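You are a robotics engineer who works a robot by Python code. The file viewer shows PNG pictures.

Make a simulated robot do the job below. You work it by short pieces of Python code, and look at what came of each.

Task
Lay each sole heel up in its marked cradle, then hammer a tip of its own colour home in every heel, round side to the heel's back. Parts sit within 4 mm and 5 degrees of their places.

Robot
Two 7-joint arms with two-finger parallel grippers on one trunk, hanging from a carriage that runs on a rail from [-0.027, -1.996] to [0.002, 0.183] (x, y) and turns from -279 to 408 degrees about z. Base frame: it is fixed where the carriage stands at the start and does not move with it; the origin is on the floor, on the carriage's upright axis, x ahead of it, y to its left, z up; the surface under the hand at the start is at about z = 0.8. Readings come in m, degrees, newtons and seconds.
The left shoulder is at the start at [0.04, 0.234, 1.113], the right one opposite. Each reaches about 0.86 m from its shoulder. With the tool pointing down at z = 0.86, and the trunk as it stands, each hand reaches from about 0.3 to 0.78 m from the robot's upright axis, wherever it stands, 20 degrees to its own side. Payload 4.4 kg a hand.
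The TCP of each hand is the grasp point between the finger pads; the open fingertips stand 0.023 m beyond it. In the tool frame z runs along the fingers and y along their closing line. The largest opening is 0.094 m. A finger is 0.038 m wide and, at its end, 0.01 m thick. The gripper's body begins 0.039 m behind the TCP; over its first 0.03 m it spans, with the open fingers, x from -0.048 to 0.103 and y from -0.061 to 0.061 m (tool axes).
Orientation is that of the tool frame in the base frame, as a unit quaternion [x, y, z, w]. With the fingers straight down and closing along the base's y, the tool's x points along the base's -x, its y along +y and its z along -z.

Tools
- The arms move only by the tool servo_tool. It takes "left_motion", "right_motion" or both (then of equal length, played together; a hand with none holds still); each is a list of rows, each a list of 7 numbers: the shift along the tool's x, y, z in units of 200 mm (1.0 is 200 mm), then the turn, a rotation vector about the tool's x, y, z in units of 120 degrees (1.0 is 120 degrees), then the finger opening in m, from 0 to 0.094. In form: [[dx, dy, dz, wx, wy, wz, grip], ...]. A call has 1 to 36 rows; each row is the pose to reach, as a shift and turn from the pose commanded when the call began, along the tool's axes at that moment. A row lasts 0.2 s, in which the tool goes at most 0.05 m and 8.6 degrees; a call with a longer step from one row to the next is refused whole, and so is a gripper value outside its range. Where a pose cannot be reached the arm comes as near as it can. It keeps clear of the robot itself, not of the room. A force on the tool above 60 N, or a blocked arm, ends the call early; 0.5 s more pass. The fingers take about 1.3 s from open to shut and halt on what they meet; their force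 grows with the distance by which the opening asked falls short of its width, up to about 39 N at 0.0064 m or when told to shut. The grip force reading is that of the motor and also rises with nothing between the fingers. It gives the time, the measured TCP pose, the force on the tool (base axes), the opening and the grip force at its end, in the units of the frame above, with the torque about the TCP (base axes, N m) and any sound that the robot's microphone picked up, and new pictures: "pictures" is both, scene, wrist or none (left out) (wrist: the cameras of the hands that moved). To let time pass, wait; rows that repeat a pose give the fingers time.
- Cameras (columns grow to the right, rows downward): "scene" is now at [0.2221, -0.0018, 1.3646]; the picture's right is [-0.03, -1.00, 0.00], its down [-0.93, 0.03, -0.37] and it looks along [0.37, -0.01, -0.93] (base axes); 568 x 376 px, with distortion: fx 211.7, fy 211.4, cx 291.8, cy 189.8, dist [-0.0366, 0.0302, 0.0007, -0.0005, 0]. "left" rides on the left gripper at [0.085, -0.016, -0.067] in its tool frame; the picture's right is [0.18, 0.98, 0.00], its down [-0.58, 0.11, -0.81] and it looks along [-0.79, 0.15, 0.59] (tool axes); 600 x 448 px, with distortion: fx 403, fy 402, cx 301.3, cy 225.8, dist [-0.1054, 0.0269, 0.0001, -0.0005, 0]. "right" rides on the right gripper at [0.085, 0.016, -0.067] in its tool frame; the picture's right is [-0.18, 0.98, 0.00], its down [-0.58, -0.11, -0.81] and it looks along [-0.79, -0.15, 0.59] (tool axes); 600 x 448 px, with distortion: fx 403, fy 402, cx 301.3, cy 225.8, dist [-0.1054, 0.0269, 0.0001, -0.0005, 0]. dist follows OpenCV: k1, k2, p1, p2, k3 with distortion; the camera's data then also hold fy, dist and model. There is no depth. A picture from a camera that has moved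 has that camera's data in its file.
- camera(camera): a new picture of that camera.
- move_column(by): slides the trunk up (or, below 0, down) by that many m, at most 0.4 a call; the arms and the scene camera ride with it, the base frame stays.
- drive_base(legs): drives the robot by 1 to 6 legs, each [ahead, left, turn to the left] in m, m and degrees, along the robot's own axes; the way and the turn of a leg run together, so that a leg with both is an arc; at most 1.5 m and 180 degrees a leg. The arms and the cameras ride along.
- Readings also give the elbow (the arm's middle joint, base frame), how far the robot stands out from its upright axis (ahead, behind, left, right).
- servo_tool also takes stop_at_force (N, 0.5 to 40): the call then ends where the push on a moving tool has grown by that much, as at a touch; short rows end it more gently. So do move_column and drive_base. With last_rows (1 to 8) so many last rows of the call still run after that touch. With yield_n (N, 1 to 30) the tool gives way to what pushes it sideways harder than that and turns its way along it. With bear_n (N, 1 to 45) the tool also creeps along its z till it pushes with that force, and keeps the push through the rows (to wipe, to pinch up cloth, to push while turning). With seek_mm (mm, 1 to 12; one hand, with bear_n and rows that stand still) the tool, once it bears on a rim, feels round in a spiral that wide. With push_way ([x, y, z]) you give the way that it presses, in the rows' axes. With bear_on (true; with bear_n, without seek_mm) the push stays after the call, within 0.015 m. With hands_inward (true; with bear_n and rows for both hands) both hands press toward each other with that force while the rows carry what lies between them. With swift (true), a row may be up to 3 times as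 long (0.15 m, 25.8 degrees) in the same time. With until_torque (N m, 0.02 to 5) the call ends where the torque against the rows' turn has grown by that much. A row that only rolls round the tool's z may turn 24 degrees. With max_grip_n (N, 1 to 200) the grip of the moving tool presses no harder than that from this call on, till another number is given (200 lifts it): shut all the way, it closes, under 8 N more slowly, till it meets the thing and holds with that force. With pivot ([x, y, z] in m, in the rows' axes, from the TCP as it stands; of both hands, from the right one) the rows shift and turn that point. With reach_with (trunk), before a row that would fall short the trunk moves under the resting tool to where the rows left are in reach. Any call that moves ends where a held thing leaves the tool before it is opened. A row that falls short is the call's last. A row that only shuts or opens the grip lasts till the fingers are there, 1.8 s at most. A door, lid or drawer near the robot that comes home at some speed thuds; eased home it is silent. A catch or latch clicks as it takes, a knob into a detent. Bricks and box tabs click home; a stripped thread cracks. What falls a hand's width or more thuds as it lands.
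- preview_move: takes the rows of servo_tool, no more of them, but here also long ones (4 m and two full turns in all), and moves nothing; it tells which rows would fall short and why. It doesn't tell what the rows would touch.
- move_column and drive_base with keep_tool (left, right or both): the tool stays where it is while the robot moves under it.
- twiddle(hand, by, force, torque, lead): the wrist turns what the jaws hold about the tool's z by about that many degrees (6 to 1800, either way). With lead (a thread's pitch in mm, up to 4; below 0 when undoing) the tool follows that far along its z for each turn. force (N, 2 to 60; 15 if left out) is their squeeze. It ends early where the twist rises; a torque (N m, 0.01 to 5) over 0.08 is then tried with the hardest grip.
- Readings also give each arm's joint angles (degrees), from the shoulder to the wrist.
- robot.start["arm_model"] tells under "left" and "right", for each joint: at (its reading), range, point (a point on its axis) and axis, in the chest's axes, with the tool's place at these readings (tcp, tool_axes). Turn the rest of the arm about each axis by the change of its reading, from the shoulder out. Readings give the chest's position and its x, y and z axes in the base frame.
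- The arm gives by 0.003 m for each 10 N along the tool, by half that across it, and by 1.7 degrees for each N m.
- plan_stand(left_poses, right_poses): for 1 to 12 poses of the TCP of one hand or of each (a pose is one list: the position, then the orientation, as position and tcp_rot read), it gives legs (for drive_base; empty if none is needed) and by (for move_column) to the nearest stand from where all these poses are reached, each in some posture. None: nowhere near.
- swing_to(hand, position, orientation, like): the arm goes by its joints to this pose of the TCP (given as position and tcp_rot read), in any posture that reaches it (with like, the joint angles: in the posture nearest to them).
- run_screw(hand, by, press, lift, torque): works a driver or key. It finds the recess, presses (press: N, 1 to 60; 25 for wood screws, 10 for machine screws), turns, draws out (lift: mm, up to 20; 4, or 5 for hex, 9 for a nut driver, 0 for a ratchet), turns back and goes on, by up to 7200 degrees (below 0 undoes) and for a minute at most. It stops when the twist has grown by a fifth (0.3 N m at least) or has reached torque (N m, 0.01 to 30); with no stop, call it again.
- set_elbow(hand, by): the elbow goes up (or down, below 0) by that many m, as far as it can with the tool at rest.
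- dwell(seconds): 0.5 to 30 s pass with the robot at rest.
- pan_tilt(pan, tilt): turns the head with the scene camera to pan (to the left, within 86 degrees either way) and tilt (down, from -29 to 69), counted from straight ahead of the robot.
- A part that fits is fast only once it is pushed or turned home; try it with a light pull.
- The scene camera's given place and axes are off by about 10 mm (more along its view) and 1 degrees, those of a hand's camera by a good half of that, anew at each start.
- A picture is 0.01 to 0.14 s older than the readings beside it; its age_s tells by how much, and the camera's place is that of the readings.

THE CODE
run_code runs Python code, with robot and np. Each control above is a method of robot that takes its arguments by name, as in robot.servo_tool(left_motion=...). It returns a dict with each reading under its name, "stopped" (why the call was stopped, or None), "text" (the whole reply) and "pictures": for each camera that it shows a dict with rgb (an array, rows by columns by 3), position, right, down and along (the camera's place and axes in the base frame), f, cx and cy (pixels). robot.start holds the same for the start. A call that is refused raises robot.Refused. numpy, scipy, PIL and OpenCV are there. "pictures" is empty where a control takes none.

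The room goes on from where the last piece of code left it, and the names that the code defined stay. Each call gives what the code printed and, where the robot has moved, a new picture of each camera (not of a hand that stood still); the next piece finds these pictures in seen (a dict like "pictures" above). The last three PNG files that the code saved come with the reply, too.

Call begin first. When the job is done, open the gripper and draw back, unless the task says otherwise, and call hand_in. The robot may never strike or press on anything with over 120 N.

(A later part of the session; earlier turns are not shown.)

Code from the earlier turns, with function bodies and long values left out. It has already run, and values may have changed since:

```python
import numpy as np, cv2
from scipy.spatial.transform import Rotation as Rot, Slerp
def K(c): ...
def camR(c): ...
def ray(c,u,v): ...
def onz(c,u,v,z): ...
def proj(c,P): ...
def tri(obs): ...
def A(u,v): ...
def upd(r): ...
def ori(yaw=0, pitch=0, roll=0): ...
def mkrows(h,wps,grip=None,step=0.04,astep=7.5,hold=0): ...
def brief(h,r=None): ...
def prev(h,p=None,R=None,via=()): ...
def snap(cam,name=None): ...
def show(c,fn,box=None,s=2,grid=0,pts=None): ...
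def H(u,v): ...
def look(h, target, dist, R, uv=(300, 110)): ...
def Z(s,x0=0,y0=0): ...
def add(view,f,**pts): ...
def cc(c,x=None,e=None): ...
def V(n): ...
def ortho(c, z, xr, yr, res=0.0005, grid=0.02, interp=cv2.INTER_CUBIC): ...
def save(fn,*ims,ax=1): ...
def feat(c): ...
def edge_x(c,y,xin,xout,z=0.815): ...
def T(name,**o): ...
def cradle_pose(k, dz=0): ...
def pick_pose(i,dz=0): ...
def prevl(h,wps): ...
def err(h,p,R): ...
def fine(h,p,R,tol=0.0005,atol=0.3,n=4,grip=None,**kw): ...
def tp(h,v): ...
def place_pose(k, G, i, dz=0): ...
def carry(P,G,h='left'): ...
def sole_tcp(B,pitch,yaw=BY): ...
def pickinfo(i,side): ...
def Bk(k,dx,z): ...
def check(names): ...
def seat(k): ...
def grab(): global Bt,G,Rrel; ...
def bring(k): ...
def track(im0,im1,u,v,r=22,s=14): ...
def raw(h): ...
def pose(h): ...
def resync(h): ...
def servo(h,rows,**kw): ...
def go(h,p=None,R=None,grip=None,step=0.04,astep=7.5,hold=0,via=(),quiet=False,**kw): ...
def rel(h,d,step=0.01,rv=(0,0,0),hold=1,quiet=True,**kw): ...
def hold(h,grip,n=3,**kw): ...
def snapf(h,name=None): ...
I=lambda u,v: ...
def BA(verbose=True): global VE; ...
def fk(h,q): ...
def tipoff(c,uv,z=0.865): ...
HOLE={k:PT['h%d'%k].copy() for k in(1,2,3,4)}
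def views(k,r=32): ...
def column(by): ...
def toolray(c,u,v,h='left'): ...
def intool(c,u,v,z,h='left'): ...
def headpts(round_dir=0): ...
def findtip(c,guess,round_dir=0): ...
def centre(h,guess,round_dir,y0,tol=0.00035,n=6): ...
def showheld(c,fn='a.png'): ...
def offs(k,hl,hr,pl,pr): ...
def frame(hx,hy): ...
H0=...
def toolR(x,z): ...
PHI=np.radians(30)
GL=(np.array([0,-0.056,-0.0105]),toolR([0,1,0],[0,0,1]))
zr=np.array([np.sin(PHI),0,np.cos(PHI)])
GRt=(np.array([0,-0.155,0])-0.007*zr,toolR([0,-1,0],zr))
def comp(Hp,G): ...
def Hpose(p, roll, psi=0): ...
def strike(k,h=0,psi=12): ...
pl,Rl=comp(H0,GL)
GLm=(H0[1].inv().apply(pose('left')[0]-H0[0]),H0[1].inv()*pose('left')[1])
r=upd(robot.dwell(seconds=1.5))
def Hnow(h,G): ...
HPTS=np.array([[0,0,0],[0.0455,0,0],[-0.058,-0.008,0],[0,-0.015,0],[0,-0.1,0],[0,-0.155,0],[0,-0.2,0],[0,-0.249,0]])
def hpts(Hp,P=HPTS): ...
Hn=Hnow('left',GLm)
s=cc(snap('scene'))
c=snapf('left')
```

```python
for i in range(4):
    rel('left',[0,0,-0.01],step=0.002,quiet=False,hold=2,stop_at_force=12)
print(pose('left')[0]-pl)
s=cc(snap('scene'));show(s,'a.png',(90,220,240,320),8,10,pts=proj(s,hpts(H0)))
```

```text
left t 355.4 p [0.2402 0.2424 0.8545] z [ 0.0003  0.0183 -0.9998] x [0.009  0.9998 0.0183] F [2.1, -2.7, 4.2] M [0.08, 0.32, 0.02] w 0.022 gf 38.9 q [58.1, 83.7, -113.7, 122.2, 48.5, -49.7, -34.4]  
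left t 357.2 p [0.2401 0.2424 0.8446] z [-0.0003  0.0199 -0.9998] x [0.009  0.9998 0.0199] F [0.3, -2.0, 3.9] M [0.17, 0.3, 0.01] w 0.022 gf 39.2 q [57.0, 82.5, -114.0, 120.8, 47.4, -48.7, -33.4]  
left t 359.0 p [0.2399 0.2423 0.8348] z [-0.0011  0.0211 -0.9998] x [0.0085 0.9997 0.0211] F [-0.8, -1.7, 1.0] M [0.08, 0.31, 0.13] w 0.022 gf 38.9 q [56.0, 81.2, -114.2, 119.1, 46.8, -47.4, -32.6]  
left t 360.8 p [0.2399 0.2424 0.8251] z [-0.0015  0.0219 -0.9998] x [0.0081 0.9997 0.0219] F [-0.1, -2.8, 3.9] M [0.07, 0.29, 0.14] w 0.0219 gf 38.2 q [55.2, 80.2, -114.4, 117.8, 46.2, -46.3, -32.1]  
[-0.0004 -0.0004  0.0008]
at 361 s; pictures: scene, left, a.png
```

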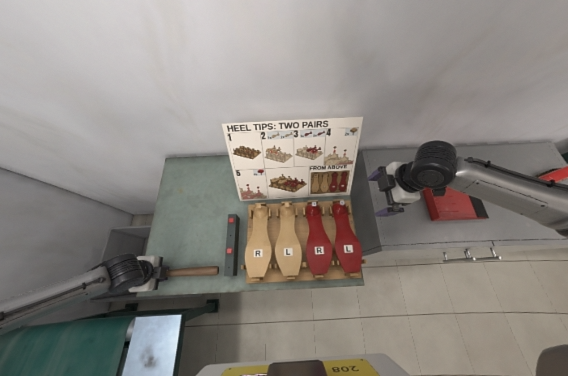

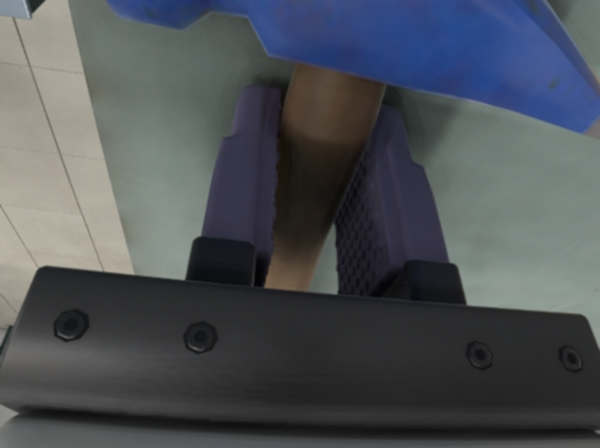

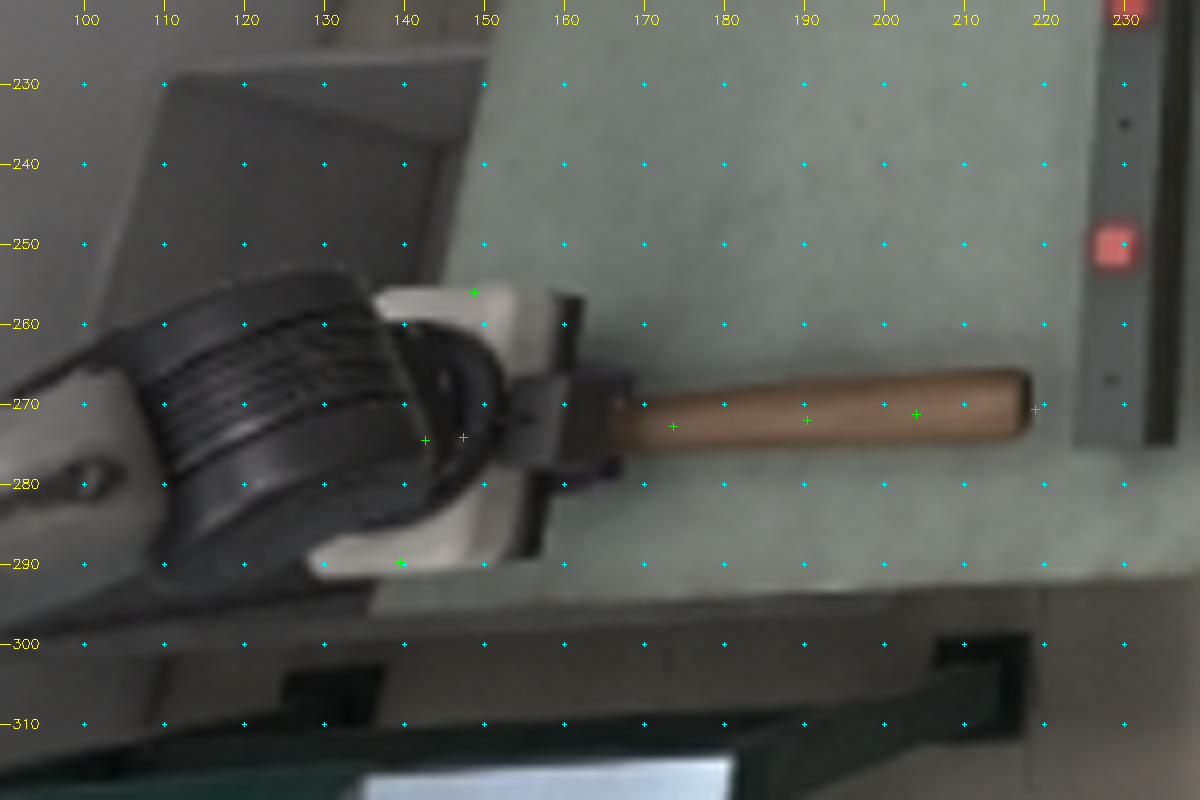

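```python
rel('left',[0,0,0.001],step=0.001)
hold('left',0.036,4)
c=snapf('left');a=show(c,None,(150,0,600,300),2,20,pts=proj(c,hpts(H0)))
GL=(np.array([0,-0.0385,-0.0105]),GL[1]);pl,Rl=comp(H0,GL)
go('left',pl,Rl,step=0.002,hold=2,stop_at_force=3.5)
hold('left',0.0,8,max_grip_n=200)
GLm=(H0[1].inv().apply(pose('left')[0]-H0[0]),H0[1].inv()*pose('left')[1]);print(GLm[0])
c=snapf('left');b=show(c,None,(150,0,600,300),2,20,pts=proj(c,hpts(H0)))
rel('left',[0,0,0.03],step=0.003,quiet=False)
r=upd(robot.dwell(seconds=1.5));print(r['left_ft_force'],r['left_moment'])
Hn=Hnow('left',GLm)
c=snapf('left');save('b.png',b,show(c,None,(150,0,600,300),2,20,pts=proj(c,hpts(Hn))))
s=cc(snap('scene'));show(s,'a.png',(90,220,240,320),8,10,pts=proj(s,hpts(Hn)))
```

```text
left t 363.3 p [0.2399 0.2424 0.8261] z [-0.0015  0.0219 -0.9998] x [0.0081 0.9997 0.0219] F [-0.1, 0.3, 0.2] M [-0.03, 0.03, 0.01] w 0.036 gf 0.0 q [55.2, 80.2, -114.4, 117.7, 46.4, -46.3, -32.3]  
left t 365.5 p [0.2405 0.2548 0.8241] z [-0.0015  0.0219 -0.9998] x [0.0081 0.9997 0.0219] F [0.1, 1.3, 0.2] M [0.0, -0.01, -0.02] w 0.036 gf 0.1 q [54.9, 81.0, -114.3, 116.1, 47.1, -44.3, -34.3] STOP stopped in row 8 (left hand): the force on the tool changed by as much as was asked; the commanded pose now lies on the row's line, as far along as the tool got
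left t 367.6 p [0.2402 0.255  0.824 ] z [-0.0007  0.0209 -0.9998] x [0.0083 0.9997 0.0209] F [-1.4, -0.1, 3.3] M [0.1, 0.01, 0.02] w 0.0222 gf 39.0 q [54.8, 81.0, -114.3, 116.1, 47.2, -44.3, -34.4]  
[ 0.0002 -0.0439 -0.01  ]
left t 370.1 p [0.2404 0.2552 0.8538] z [ 0.      0.02   -0.9998] x [0.0083 0.9998 0.02  ] F [0.3, 0.0, -5.5] M [-0.1, -0.01, -0.02] w 0.0221 gf 38.8 q [56.8, 84.9, -112.4, 120.4, 49.9, -47.5, -37.4]  
[0.2, -0.3, -5.0] [-0.12, -0.02, 0.02]
at 372 s; pictures: scene, left, b.png, a.png
```

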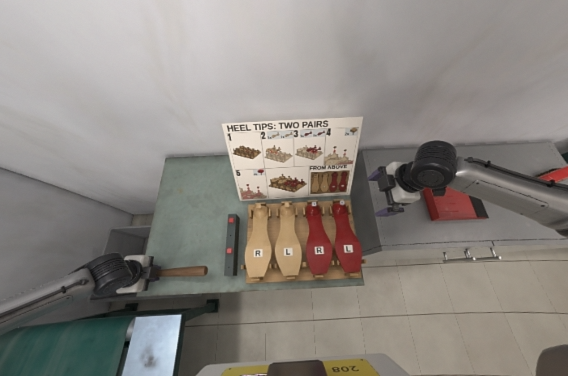

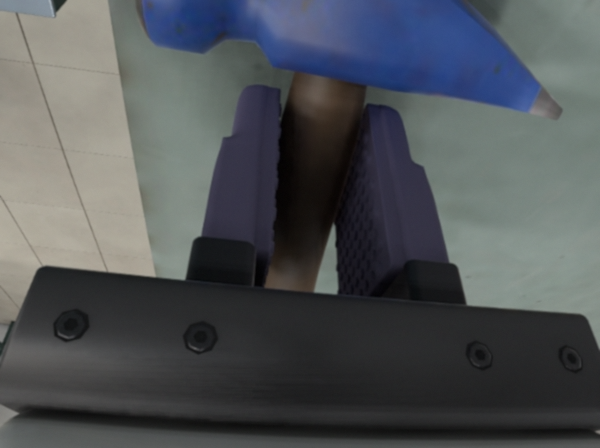

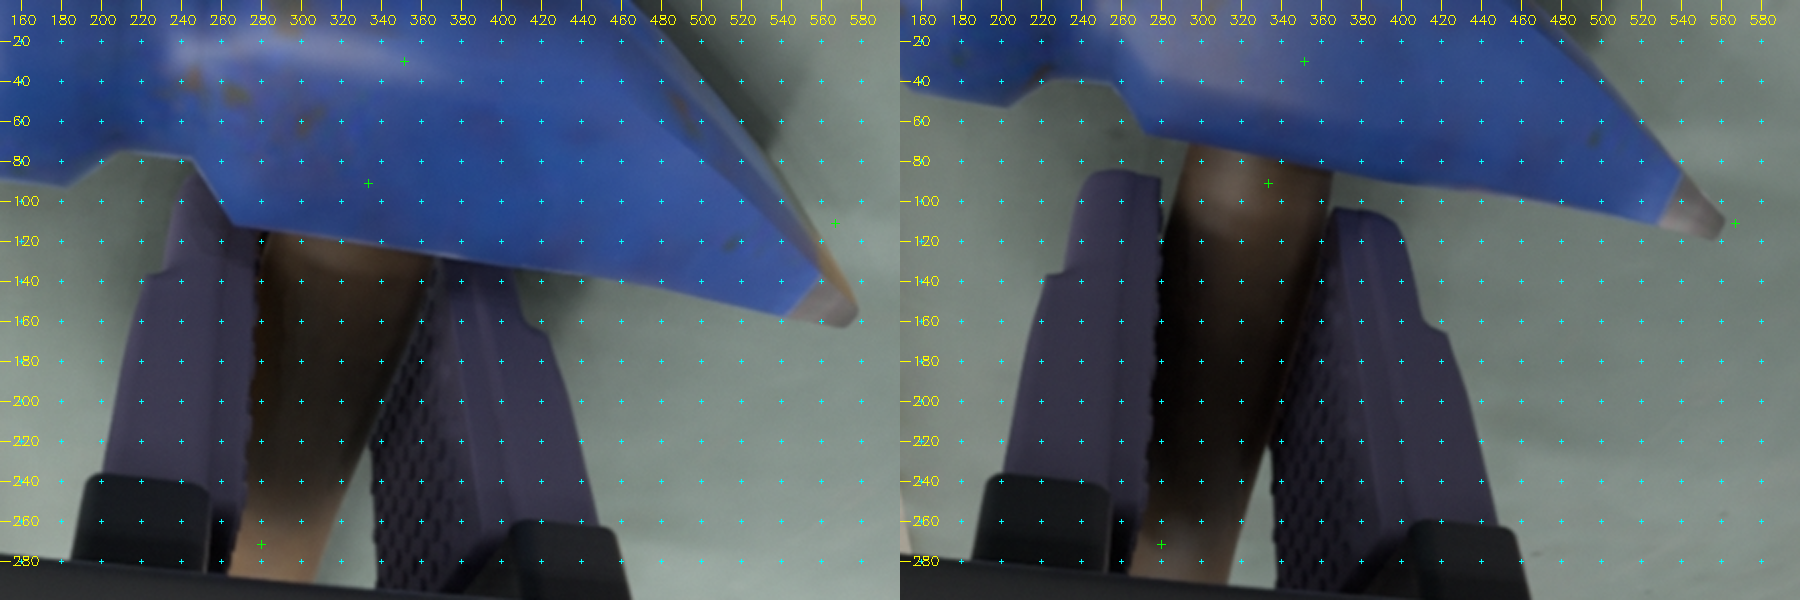

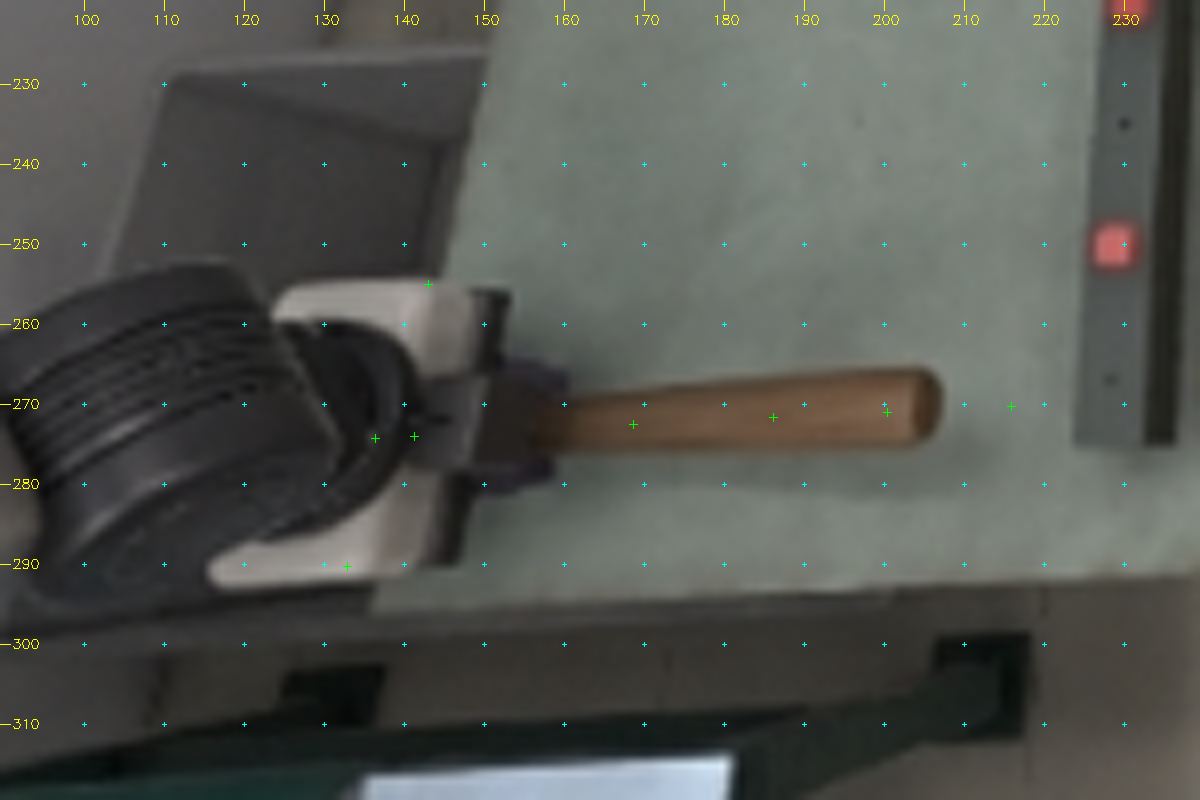

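```python
c0=snapf('left')
p,R=pose('left')
R1=Rot.from_euler('y',-50,degrees=True)*R
r=prev('left',[0.40,0.23,0.95],R1,via=[(p+[0.04,0,0.03],Rot.from_euler('y',-25,degrees=True)*R)])
if 'every row' in r['text']:
    go('left',[0.40,0.23,0.95],R1,via=[(p+[0.04,0,0.03],Rot.from_euler('y',-25,degrees=True)*R)],step=0.012,astep=4,hold=2)
c=snapf('left');save('b.png',show(c0,None,(150,0,600,300),2,20),show(c,None,(150,0,600,300),2,20))
```

```text
every row is in reach
left t 376.0 p [0.3993 0.2302 0.9504] z [ 0.767   0.0206 -0.6413] x [-0.0114  0.9998  0.0185] F [0.0, -0.7, -4.7] M [-0.12, 0.07, 0.01] w 0.0221 gf 38.8 q [55.3, 84.2, -102.0, 124.2, -10.4, -41.8, 8.9]
at 376 s; pictures: scene, left, b.png
```

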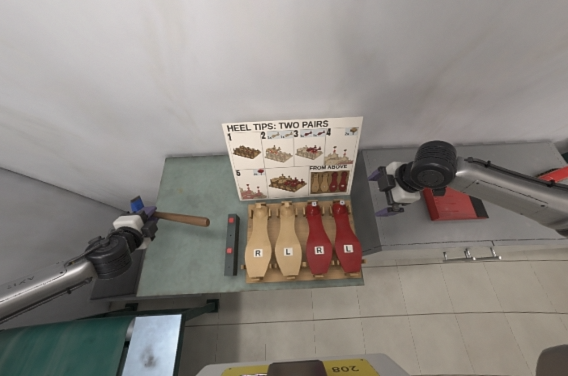

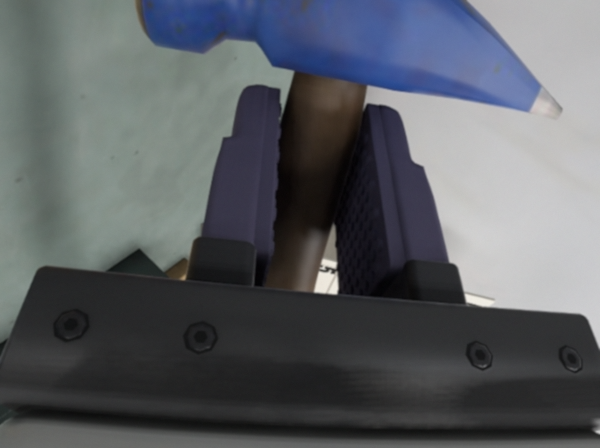

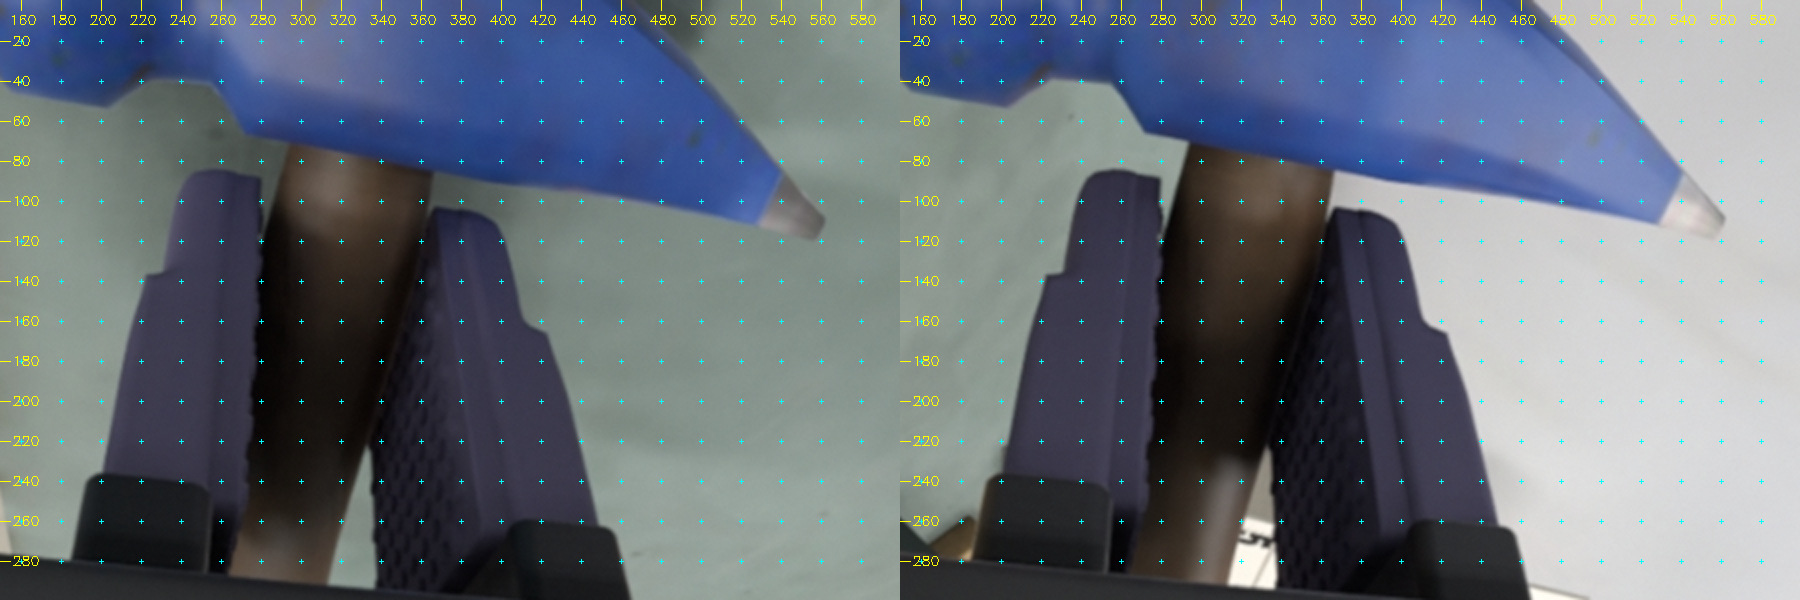

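```python
s=cc(snap('scene','Sh1'));PL1=pose('left')
def GLtilt(th,dy=0.0):
    # hammer frame in the left tool frame, tipped by th about the pads' rear edge
    RH=GLm[1].inv(); o=-RH.apply(GLm[0]+[0,dy,0]); pv=np.array([-0.019,0,0.0105]); Q=Rot.from_euler('y',-th,degrees=True)
    o=pv+Q.apply(o-pv); RH=Q*RH
    return -RH.inv().apply(o),RH.inv()
pts=[]
for th in(0,10,15,20):
    Hn=Hnow('left',GLtilt(th,0.002)); pts+=list(proj(s,hpts(Hn)[[0,-1]])); print(th,hpts(Hn)[[0,-1]],proj(s,hpts(Hn)[-1]))
show(s,'a.png',(110,180,230,260),10,10,pts=pts)
```

```text
0 [[0.4068 0.2723 0.9449]
 [0.4089 0.0233 0.9407]] [[217.9739 209.7872]]
10 [[0.4149 0.2716 0.9381]
 [0.3838 0.0257 0.9617]] [[214.2557 215.9788]]
15 [[0.4189 0.2706 0.9347]
 [0.3715 0.0291 0.9721]] [[211.5462 219.2737]]
20 [[0.4228 0.2692 0.9314]
 [0.3594 0.0338 0.9822]] [[208.2463 222.6749]]
at 376 s; pictures: a.png
```

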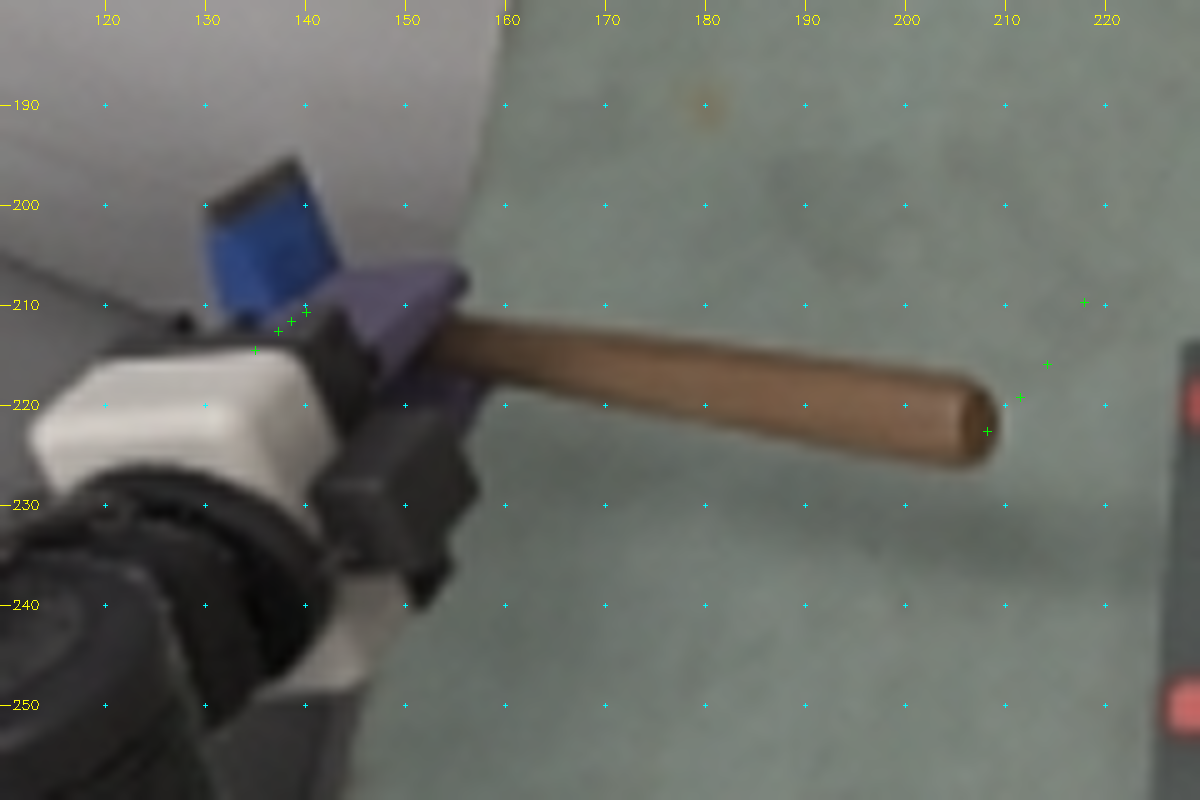

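```python
GLm0=GLm; GLc=GLtilt(20,0.002)
def gripR(L=0.18,phi=25,lam=10,deep=0.006):
    ph,la=np.radians(phi),np.radians(lam); n=np.array([np.sin(ph),0,np.cos(ph)]); hy=np.array([0,1.,0])
    z=np.cos(la)*n+np.sin(la)*hy; x=-np.cos(la)*hy+np.sin(la)*n
    return np.array([0,-L,0])-deep*z,toolR(x,z)
GRt=gripR()
Hh=Hpose([0.44,-0.02,1.06],55)
pl,Rl=comp(Hh,GLc);print(pl)
via=[([0.42,0.2,1.05],Rl)]
r=prev('left',pl,Rl,via=via)
if 'every row' in r['text']:
    go('left',pl,Rl,via=via,step=0.02,astep=4,hold=2)
    pr,Rr=comp(Hh,GRt);print(pr,Rr.apply([0,0,1]))
    prevl('right',[(pr+Rr.apply([0,0,-0.07])+[0,-0.05,0],Rr),(pr+Rr.apply([0,0,-0.07]),Rr),(pr,Rr)])
```

```text
[ 0.4269 -0.0666  1.0689]
every row is in reach
left t 380.9 p [ 0.4266 -0.0671  1.0699] z [ 0.7686  0.3453 -0.5385] x [-0.2831  0.9385  0.1978] F [0.1, 0.1, -4.5] M [-0.12, 0.02, 0.0] w 0.0219 gf 39.0 q [84.5, 25.3, -114.0, 131.9, 26.8, -115.4, 27.8]  
[ 0.437  -0.201   1.0651] [ 0.4924  0.1736 -0.8529]
right every row is in reach
at 381 s; pictures: scene, left
```

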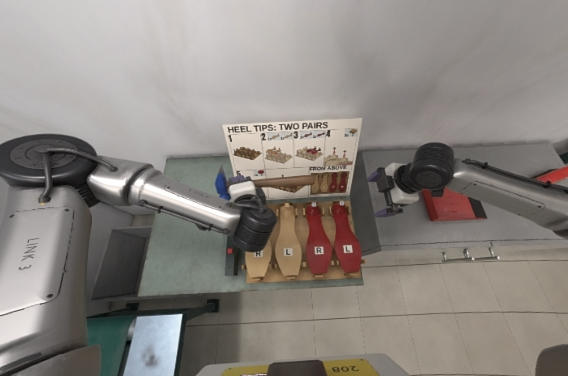

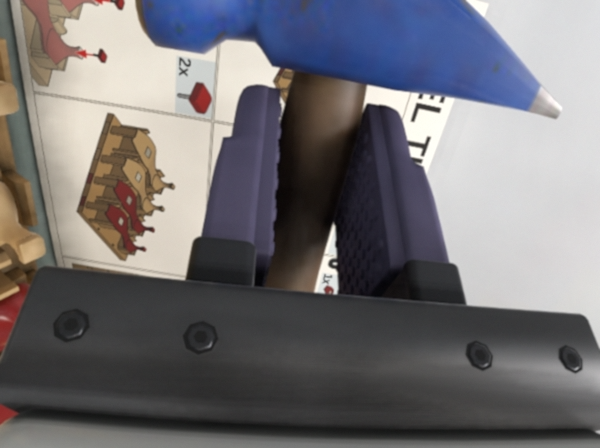

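```python
pre=pr+Rr.apply([0,0,-0.07])
go('right',pre+[0,-0.13,0.0],Rr,grip=0.06,via=[([0.40,-0.43,1.12],ori(90,12))],hold=1)
Hn=Hnow('left',GLc)
c=snapf('right','K1');show(c,'a.png',(100,0,500,300),3,20,pts=proj(c,hpts(Hn)))
s=cc(snap('scene','K0'));show(s,'c.png',(200,140,330,230),9,10,pts=proj(s,hpts(Hn)))
go('right',pre,Rr,step=0.02,hold=1)
c=snapf('right','K2');show(c,'b.png',(100,0,500,300),3,20,pts=proj(c,hpts(Hn)))
```

```text
right t 383.1 p [ 0.4022 -0.3439  1.1239] z [ 0.4913  0.1728 -0.8537] x [ 0.0885 -0.9849 -0.1485] F [0.8, 0.1, -0.5] M [0.01, -0.01, 0.02] w 0.0599 gf 0.0 q [72.2, 50.6, -78.6, 141.5, 51.7, -85.7, -4.7]  
right t 385.1 p [ 0.4024 -0.2135  1.1244] z [ 0.492   0.1735 -0.8531] x [ 0.0881 -0.9848 -0.1495] F [-0.1, -0.4, -1.0] M [0.0, 0.0, 0.0] w 0.0599 gf 0.1 q [73.3, 25.5, -81.0, 132.5, 48.4, -97.2, 6.6]
at 385 s; pictures: scene, right, a.png, c.png, b.png
```

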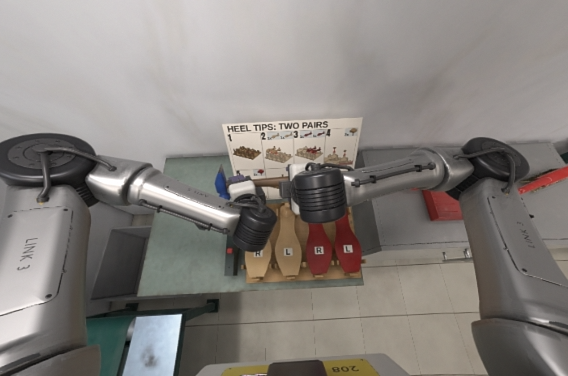

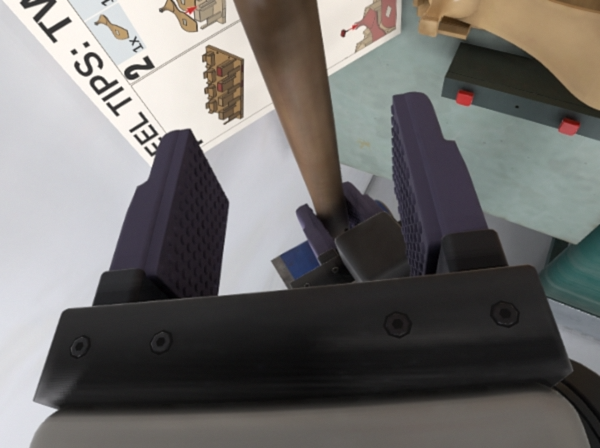

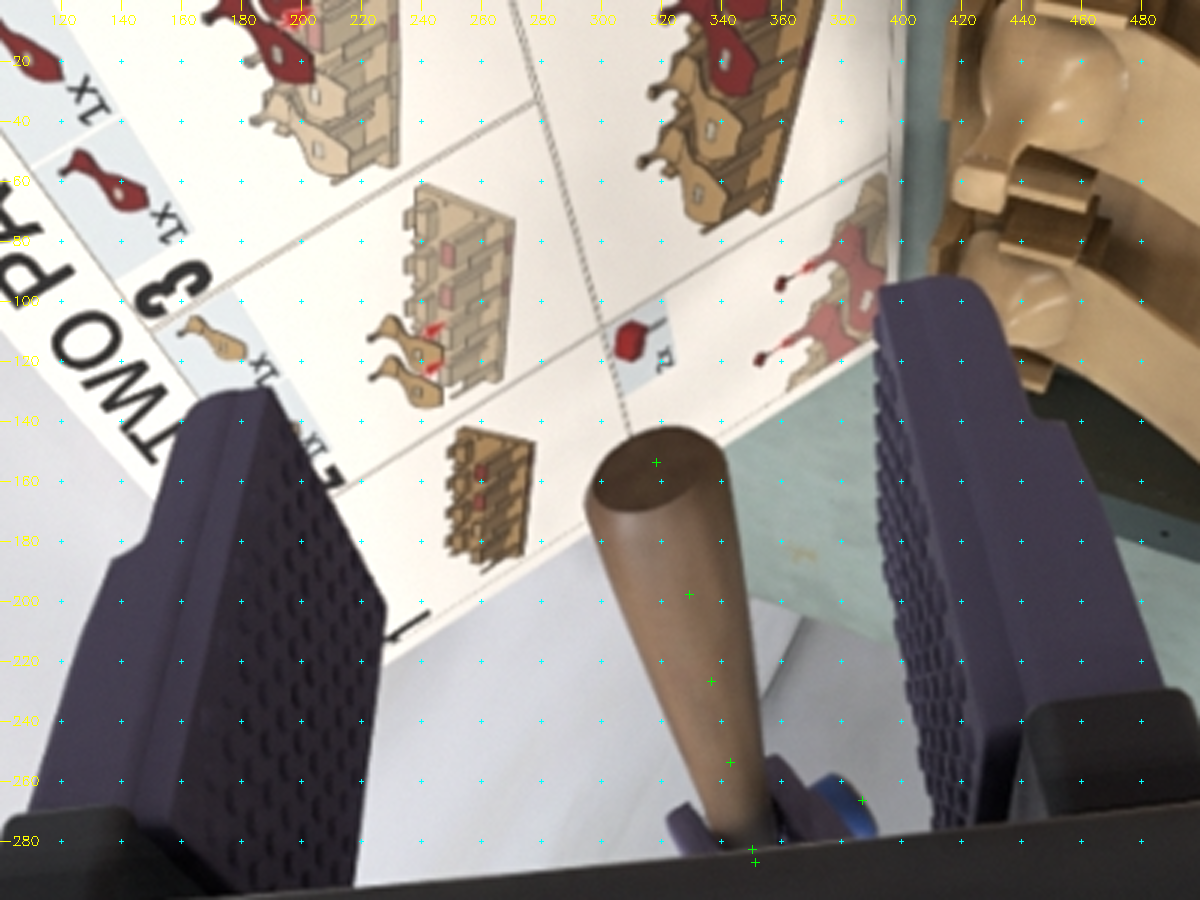

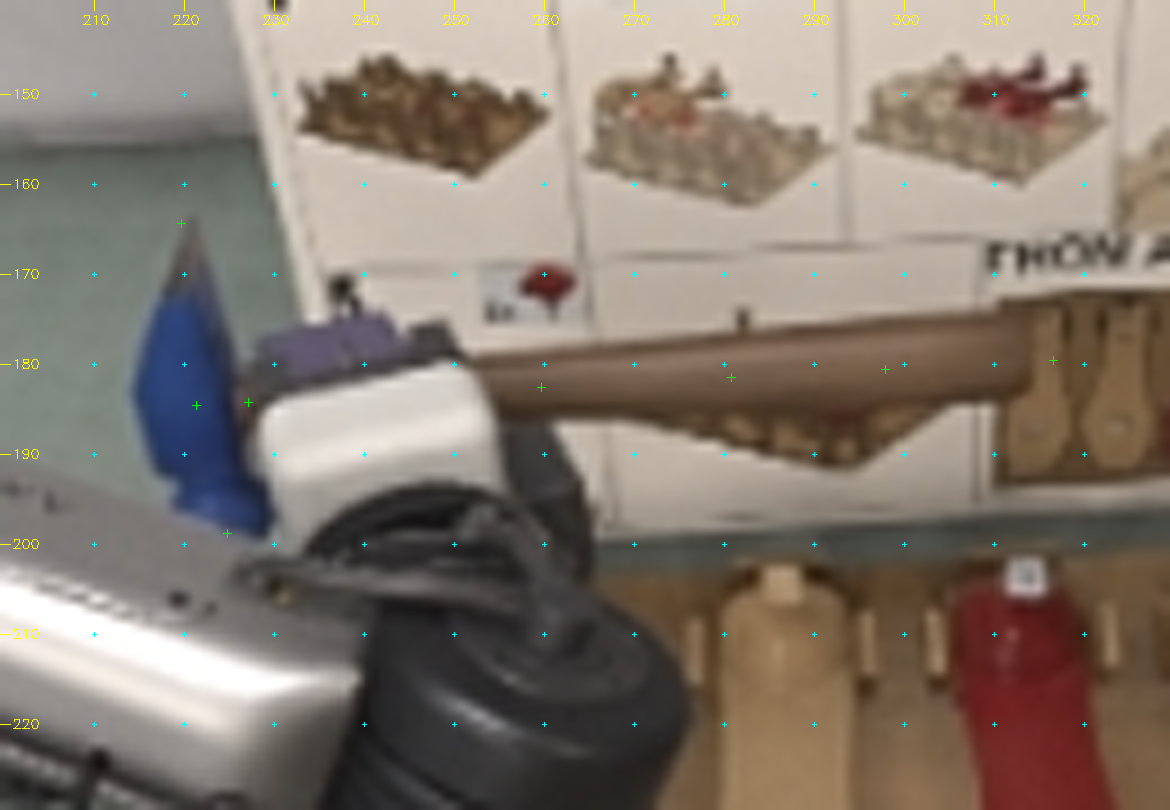

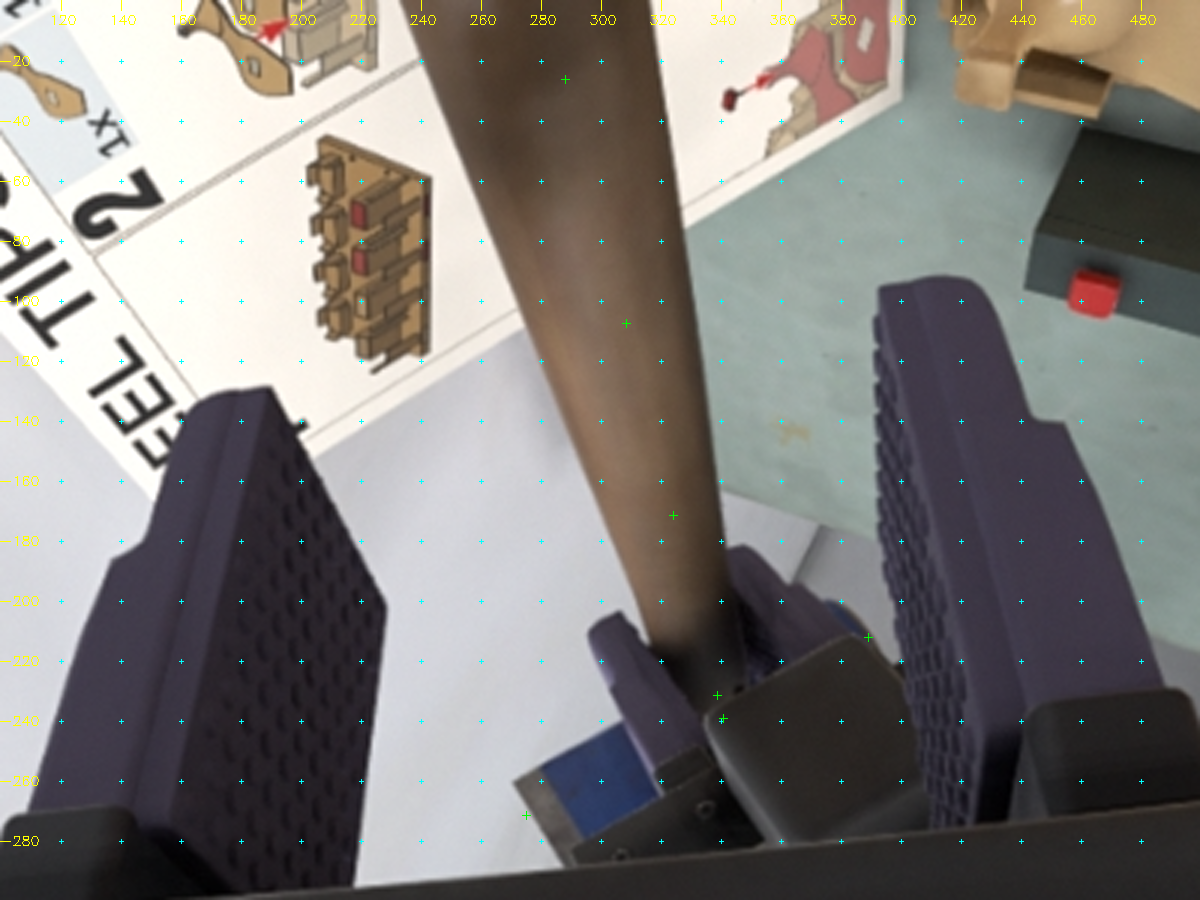

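```python
import inspect
print(pose('left')); print(pose('right'))
print(GRt, GLc, H0)
```

```text
(array([ 0.4266, -0.0671,  1.0699]), Rotation.from_matrix(array([[-0.2831,  0.5737,  0.7686],
                            [ 0.9385,  0.0004,  0.3453],
                            [ 0.1978,  0.8191, -0.5385]])))
(array([ 0.4024, -0.2135,  1.1244]), Rotation.from_matrix(array([[ 0.0881, -0.8661,  0.492 ],
                            [-0.9848, -0.0016,  0.1735],
                            [-0.1495, -0.4998, -0.8531]])))
(array([-0.0025, -0.181 , -0.0054]), Rotation.from_matrix(array([[ 0.0734,  0.9063,  0.4162],
                            [-0.9848,  0.    ,  0.1736],
                            [ 0.1574, -0.4226,  0.8925]]))) (array([ 0.0002, -0.0466, -0.0158]), Rotation.from_matrix(array([[ 0.0001, -1.    ,  0.001 ],
                            [ 0.9385,  0.0004,  0.3452],
                            [-0.3452,  0.0009,  0.9385]]))) (array([0.2408, 0.299 , 0.8148]), Rotation.from_matrix(array([[-1.    ,  0.0087,  0.0002],
                            [ 0.0087,  0.9998,  0.0175],
                            [ 0.    ,  0.0175, -0.9998]])))
at 385 s; pictures: none, as the robot has not moved
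```

```python
r=go('right',pr,Rr,0.06,step=0.01,hold=1,stop_at_force=6)
print(r['text'])
c=snapf('right'); a=show(c,None,None,1.5,0,proj(c,hpts(Hnow('left',GLc))))
c=snapf('left'); b=show(c,None,None,1.5,0,proj(c,hpts(Hnow('left',GLc))))
save('a.png',a,b)
```

```text
right t 388.6 p [ 0.4373 -0.2008  1.0652] z [ 0.4924  0.1729 -0.853 ] x [ 0.085  -0.9849 -0.1505] F [0.0, -0.6, -0.6] M [-0.02, -0.01, -0.01] w 0.0599 gf 0.0 q [68.8, 24.4, -85.2, 123.1, 41.0, -89.5, 2.4]  
time: 388.6
left_position: [0.4262, -0.0681, 1.0717]
left_tcp_rot: [0.56, 0.675, 0.432, 0.212]
left_ft_force: [0.3, 0.6, -4.4]
left_moment: [-0.14, 0.07, 0.03]
left_grip_width: 0.0219
left_grip_force: 38.4
left_joint angles: [84.7, 25.3, -113.7, 132.1, 27.2, -115.5, 27.6]
left_elbow: [0.3846, 0.1759, 1.256]
right_position: [0.4381, -0.2001, 1.0655]
right_tcp_rot: [0.694, -0.667, 0.123, -0.241]
right_ft_force: [0.0, -0.6, -0.6]
right_moment: [-0.02, -0.01, -0.01]
right_grip_width: 0.0599
right_grip_force: 0.0
right_joint angles: [68.8, 24.4, -85.2, 123.1, 41.0, -89.5, 2.4]
right_elbow: [0.3679, -0.55, 1.1769]
right joints allow a turn about the tool's z of: [110.0, -190.0]
trunk travel left (down, up): [-0.441, 0.329]
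robot x, y, heading: [-0.0034, -0.1891, -0.1]
stands out: [0.489, 0.094, 0.442, 0.423]
chest position: [-0.0042, -0.1907, 1.3016]
chest axes: [[1.0, -0.003, -0.0002], [0.003, 1.0, -0.0002], [0.0002, 0.0002, 1.0]]
head pan, tilt: [-1.7, 68.3]
at 389 s; pictures: scene, right, a.png
```

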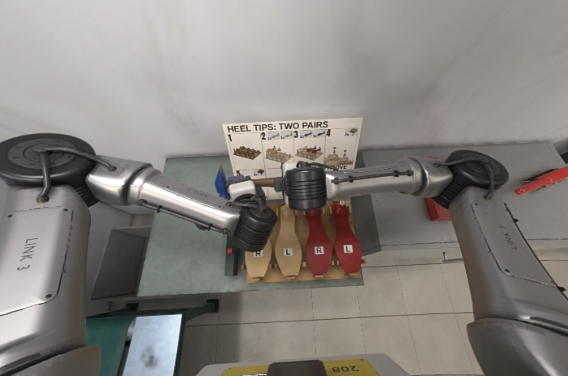

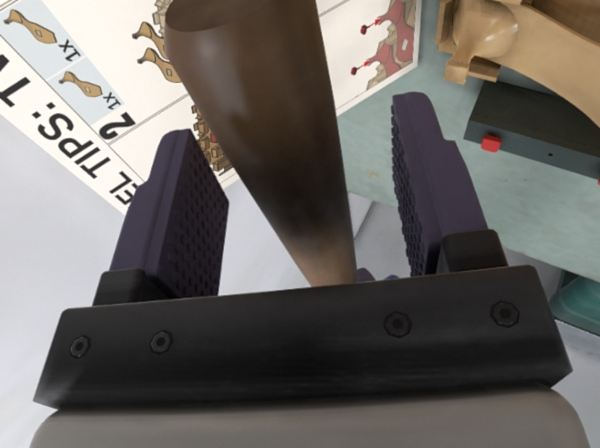

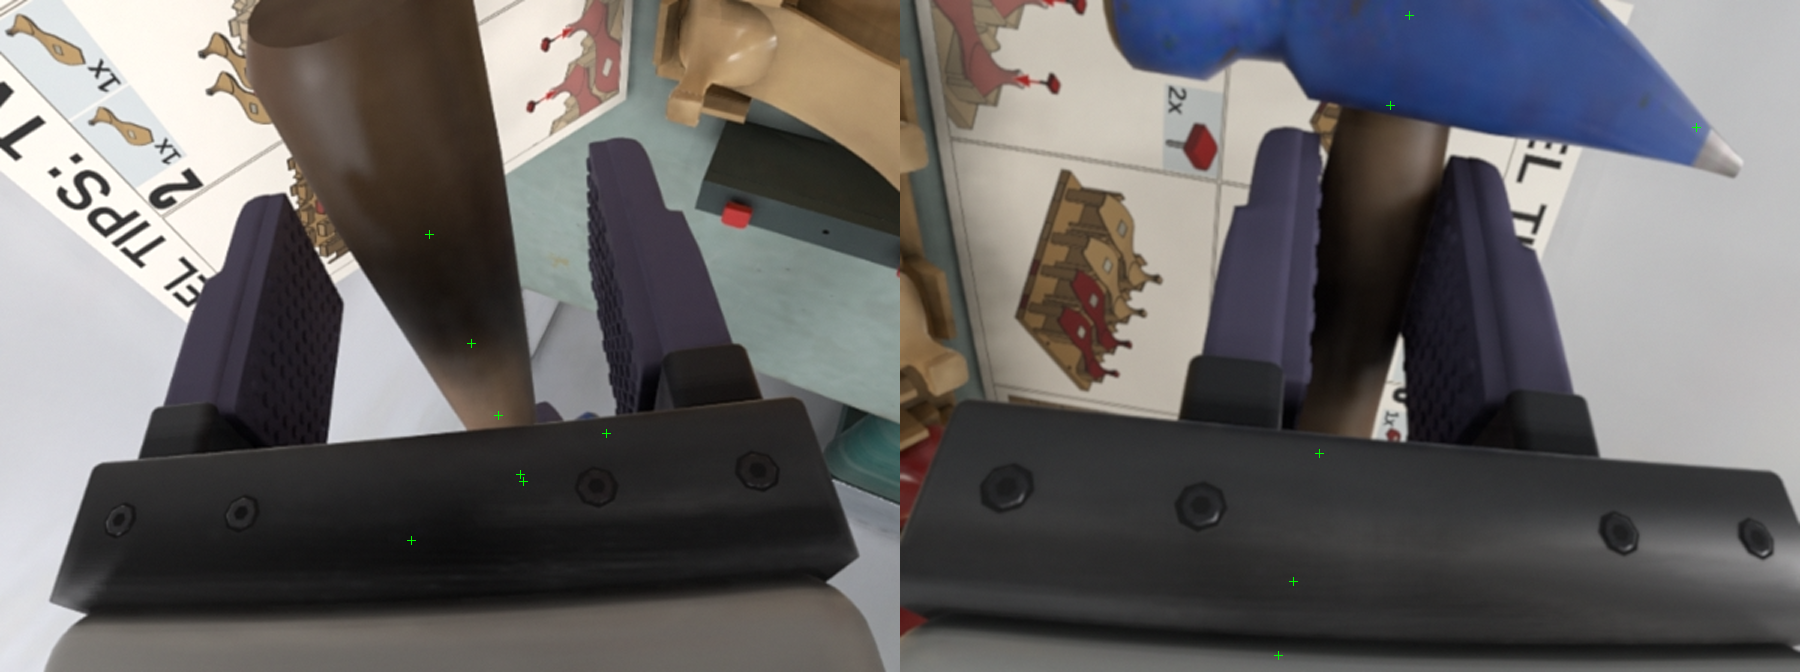

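```python
hold('right',0.036,4,max_grip_n=200)
c=snapf('right'); a=show(c,None,None,1.5)
r=hold('right',0.0,6); brief('left')
c=snapf('right'); b=show(c,None,None,1.5)
save('a.png',a,b)
```

```text
right t 390.1 p [ 0.4373 -0.2008  1.0652] z [ 0.4924  0.1729 -0.853 ] x [ 0.085  -0.9849 -0.1505] F [0.0, 0.0, 0.8] M [0.01, 0.0, -0.05] w 0.0357 gf 0.1 q [68.7, 24.4, -85.2, 123.1, 41.0, -89.5, 2.4]  
right t 392.1 p [ 0.4374 -0.2007  1.0652] z [ 0.492   0.1727 -0.8533] x [ 0.0843 -0.985  -0.1507] F [-0.1, 0.6, -0.9] M [-0.04, 0.0, 0.02] w 0.026 gf 39.0 q [68.7, 24.4, -85.2, 123.2, 41.0, -89.5, 2.4]  
left t 392.1 p [ 0.4266 -0.0671  1.0699] z [ 0.7686  0.3453 -0.5385] x [-0.2831  0.9385  0.1978] F [0.3, 0.3, -5.5] M [-0.12, 0.06, 0.02] w 0.0219 gf 38.9 q [84.7, 25.3, -113.7, 132.1, 27.2, -115.5, 27.6]
at 392 s; pictures: scene, right, a.png
```

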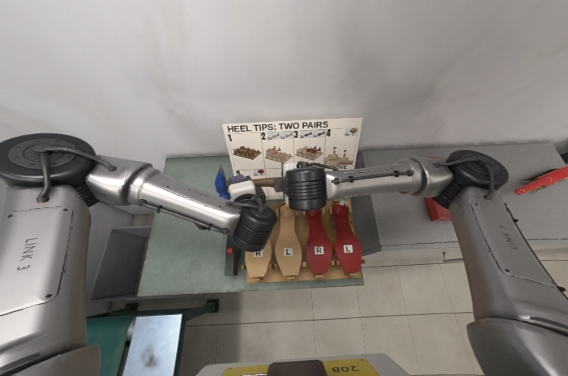

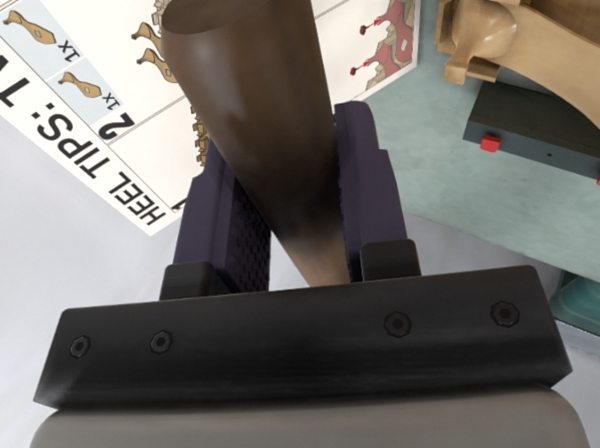

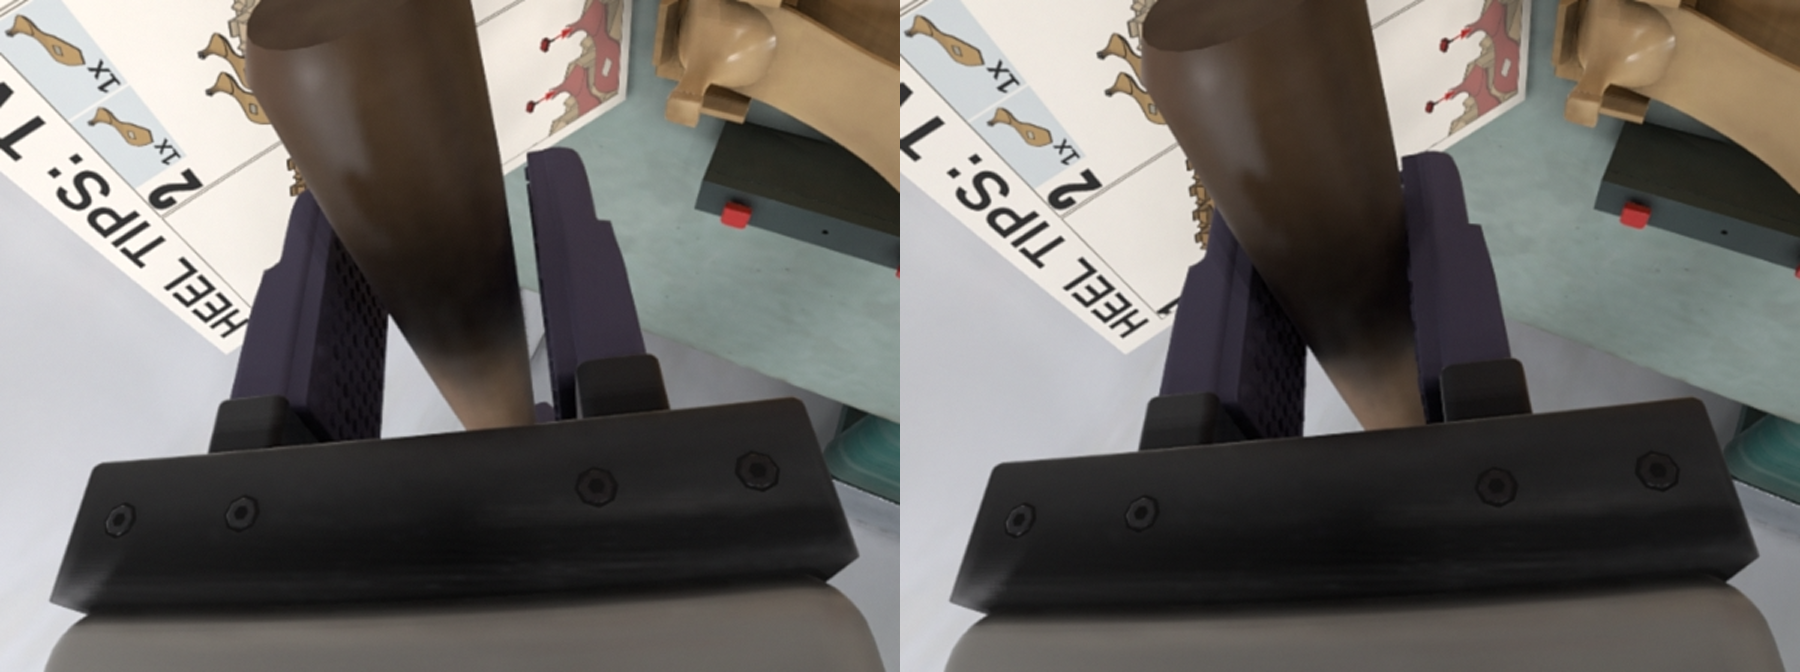

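```python
Hcur=Hnow('left',GLc); pR,RR=pose('right')
GRc=(Hcur[1].inv().apply(pR-Hcur[0]),Hcur[1].inv()*RR); print(GRc[0],np.degrees((GRc[1].inv()*GRt[1]).as_rotvec()))
c0=snapf('right','Rg0')
def both():
    r=upd(robot.dwell(seconds=0.6)); 
    print('L',np.round(r['left_position'],4),r['left_ft_force'],r['left_moment'],r['left_grip_width'],'| R',np.round(r['right_position'],4),r['right_ft_force'],r['right_moment'],r['right_grip_width'])
both()
for i in range(3):
    rel('left',[0,0,-0.002],step=0.001,hold=1); both()
c=snapf('right'); save('a.png',show(c0,None,None,1.5),show(c,None,None,1.5))
```

```text
[-0.0022 -0.1803 -0.0044] [ 0.0734 -0.061  -0.1446]
L [ 0.4263 -0.068   1.0717] [1.0, 0.5, -3.6] [-0.15, 0.01, 0.03] 0.0219 | R [ 0.4379 -0.1991  1.0647] [-0.6, 0.1, -0.6] [0.0, 0.02, 0.01] 0.026
L [ 0.4267 -0.0675  1.0679] [2.1, -1.6, -1.4] [-0.34, 0.0, 0.09] 0.0219 | R [ 0.438  -0.1993  1.0658] [-1.8, 1.6, -0.3] [-0.24, -0.04, 0.05] 0.026
L [ 0.4253 -0.0671  1.0659] [3.3, -0.2, 0.1] [-0.35, 0.03, 0.19] 0.0221 | R [ 0.4372 -0.199   1.0649] [-3.1, 0.4, -0.3] [-0.34, -0.01, 0.27] 0.026
L [ 0.4272 -0.0673  1.0642] [2.9, -0.4, 0.0] [-0.39, 0.05, 0.13] 0.0221 | R [ 0.4373 -0.1991  1.0648] [-3.1, 0.8, -0.4] [-0.33, -0.03, 0.27] 0.026
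at 398 s; pictures: scene, left, a.png
```

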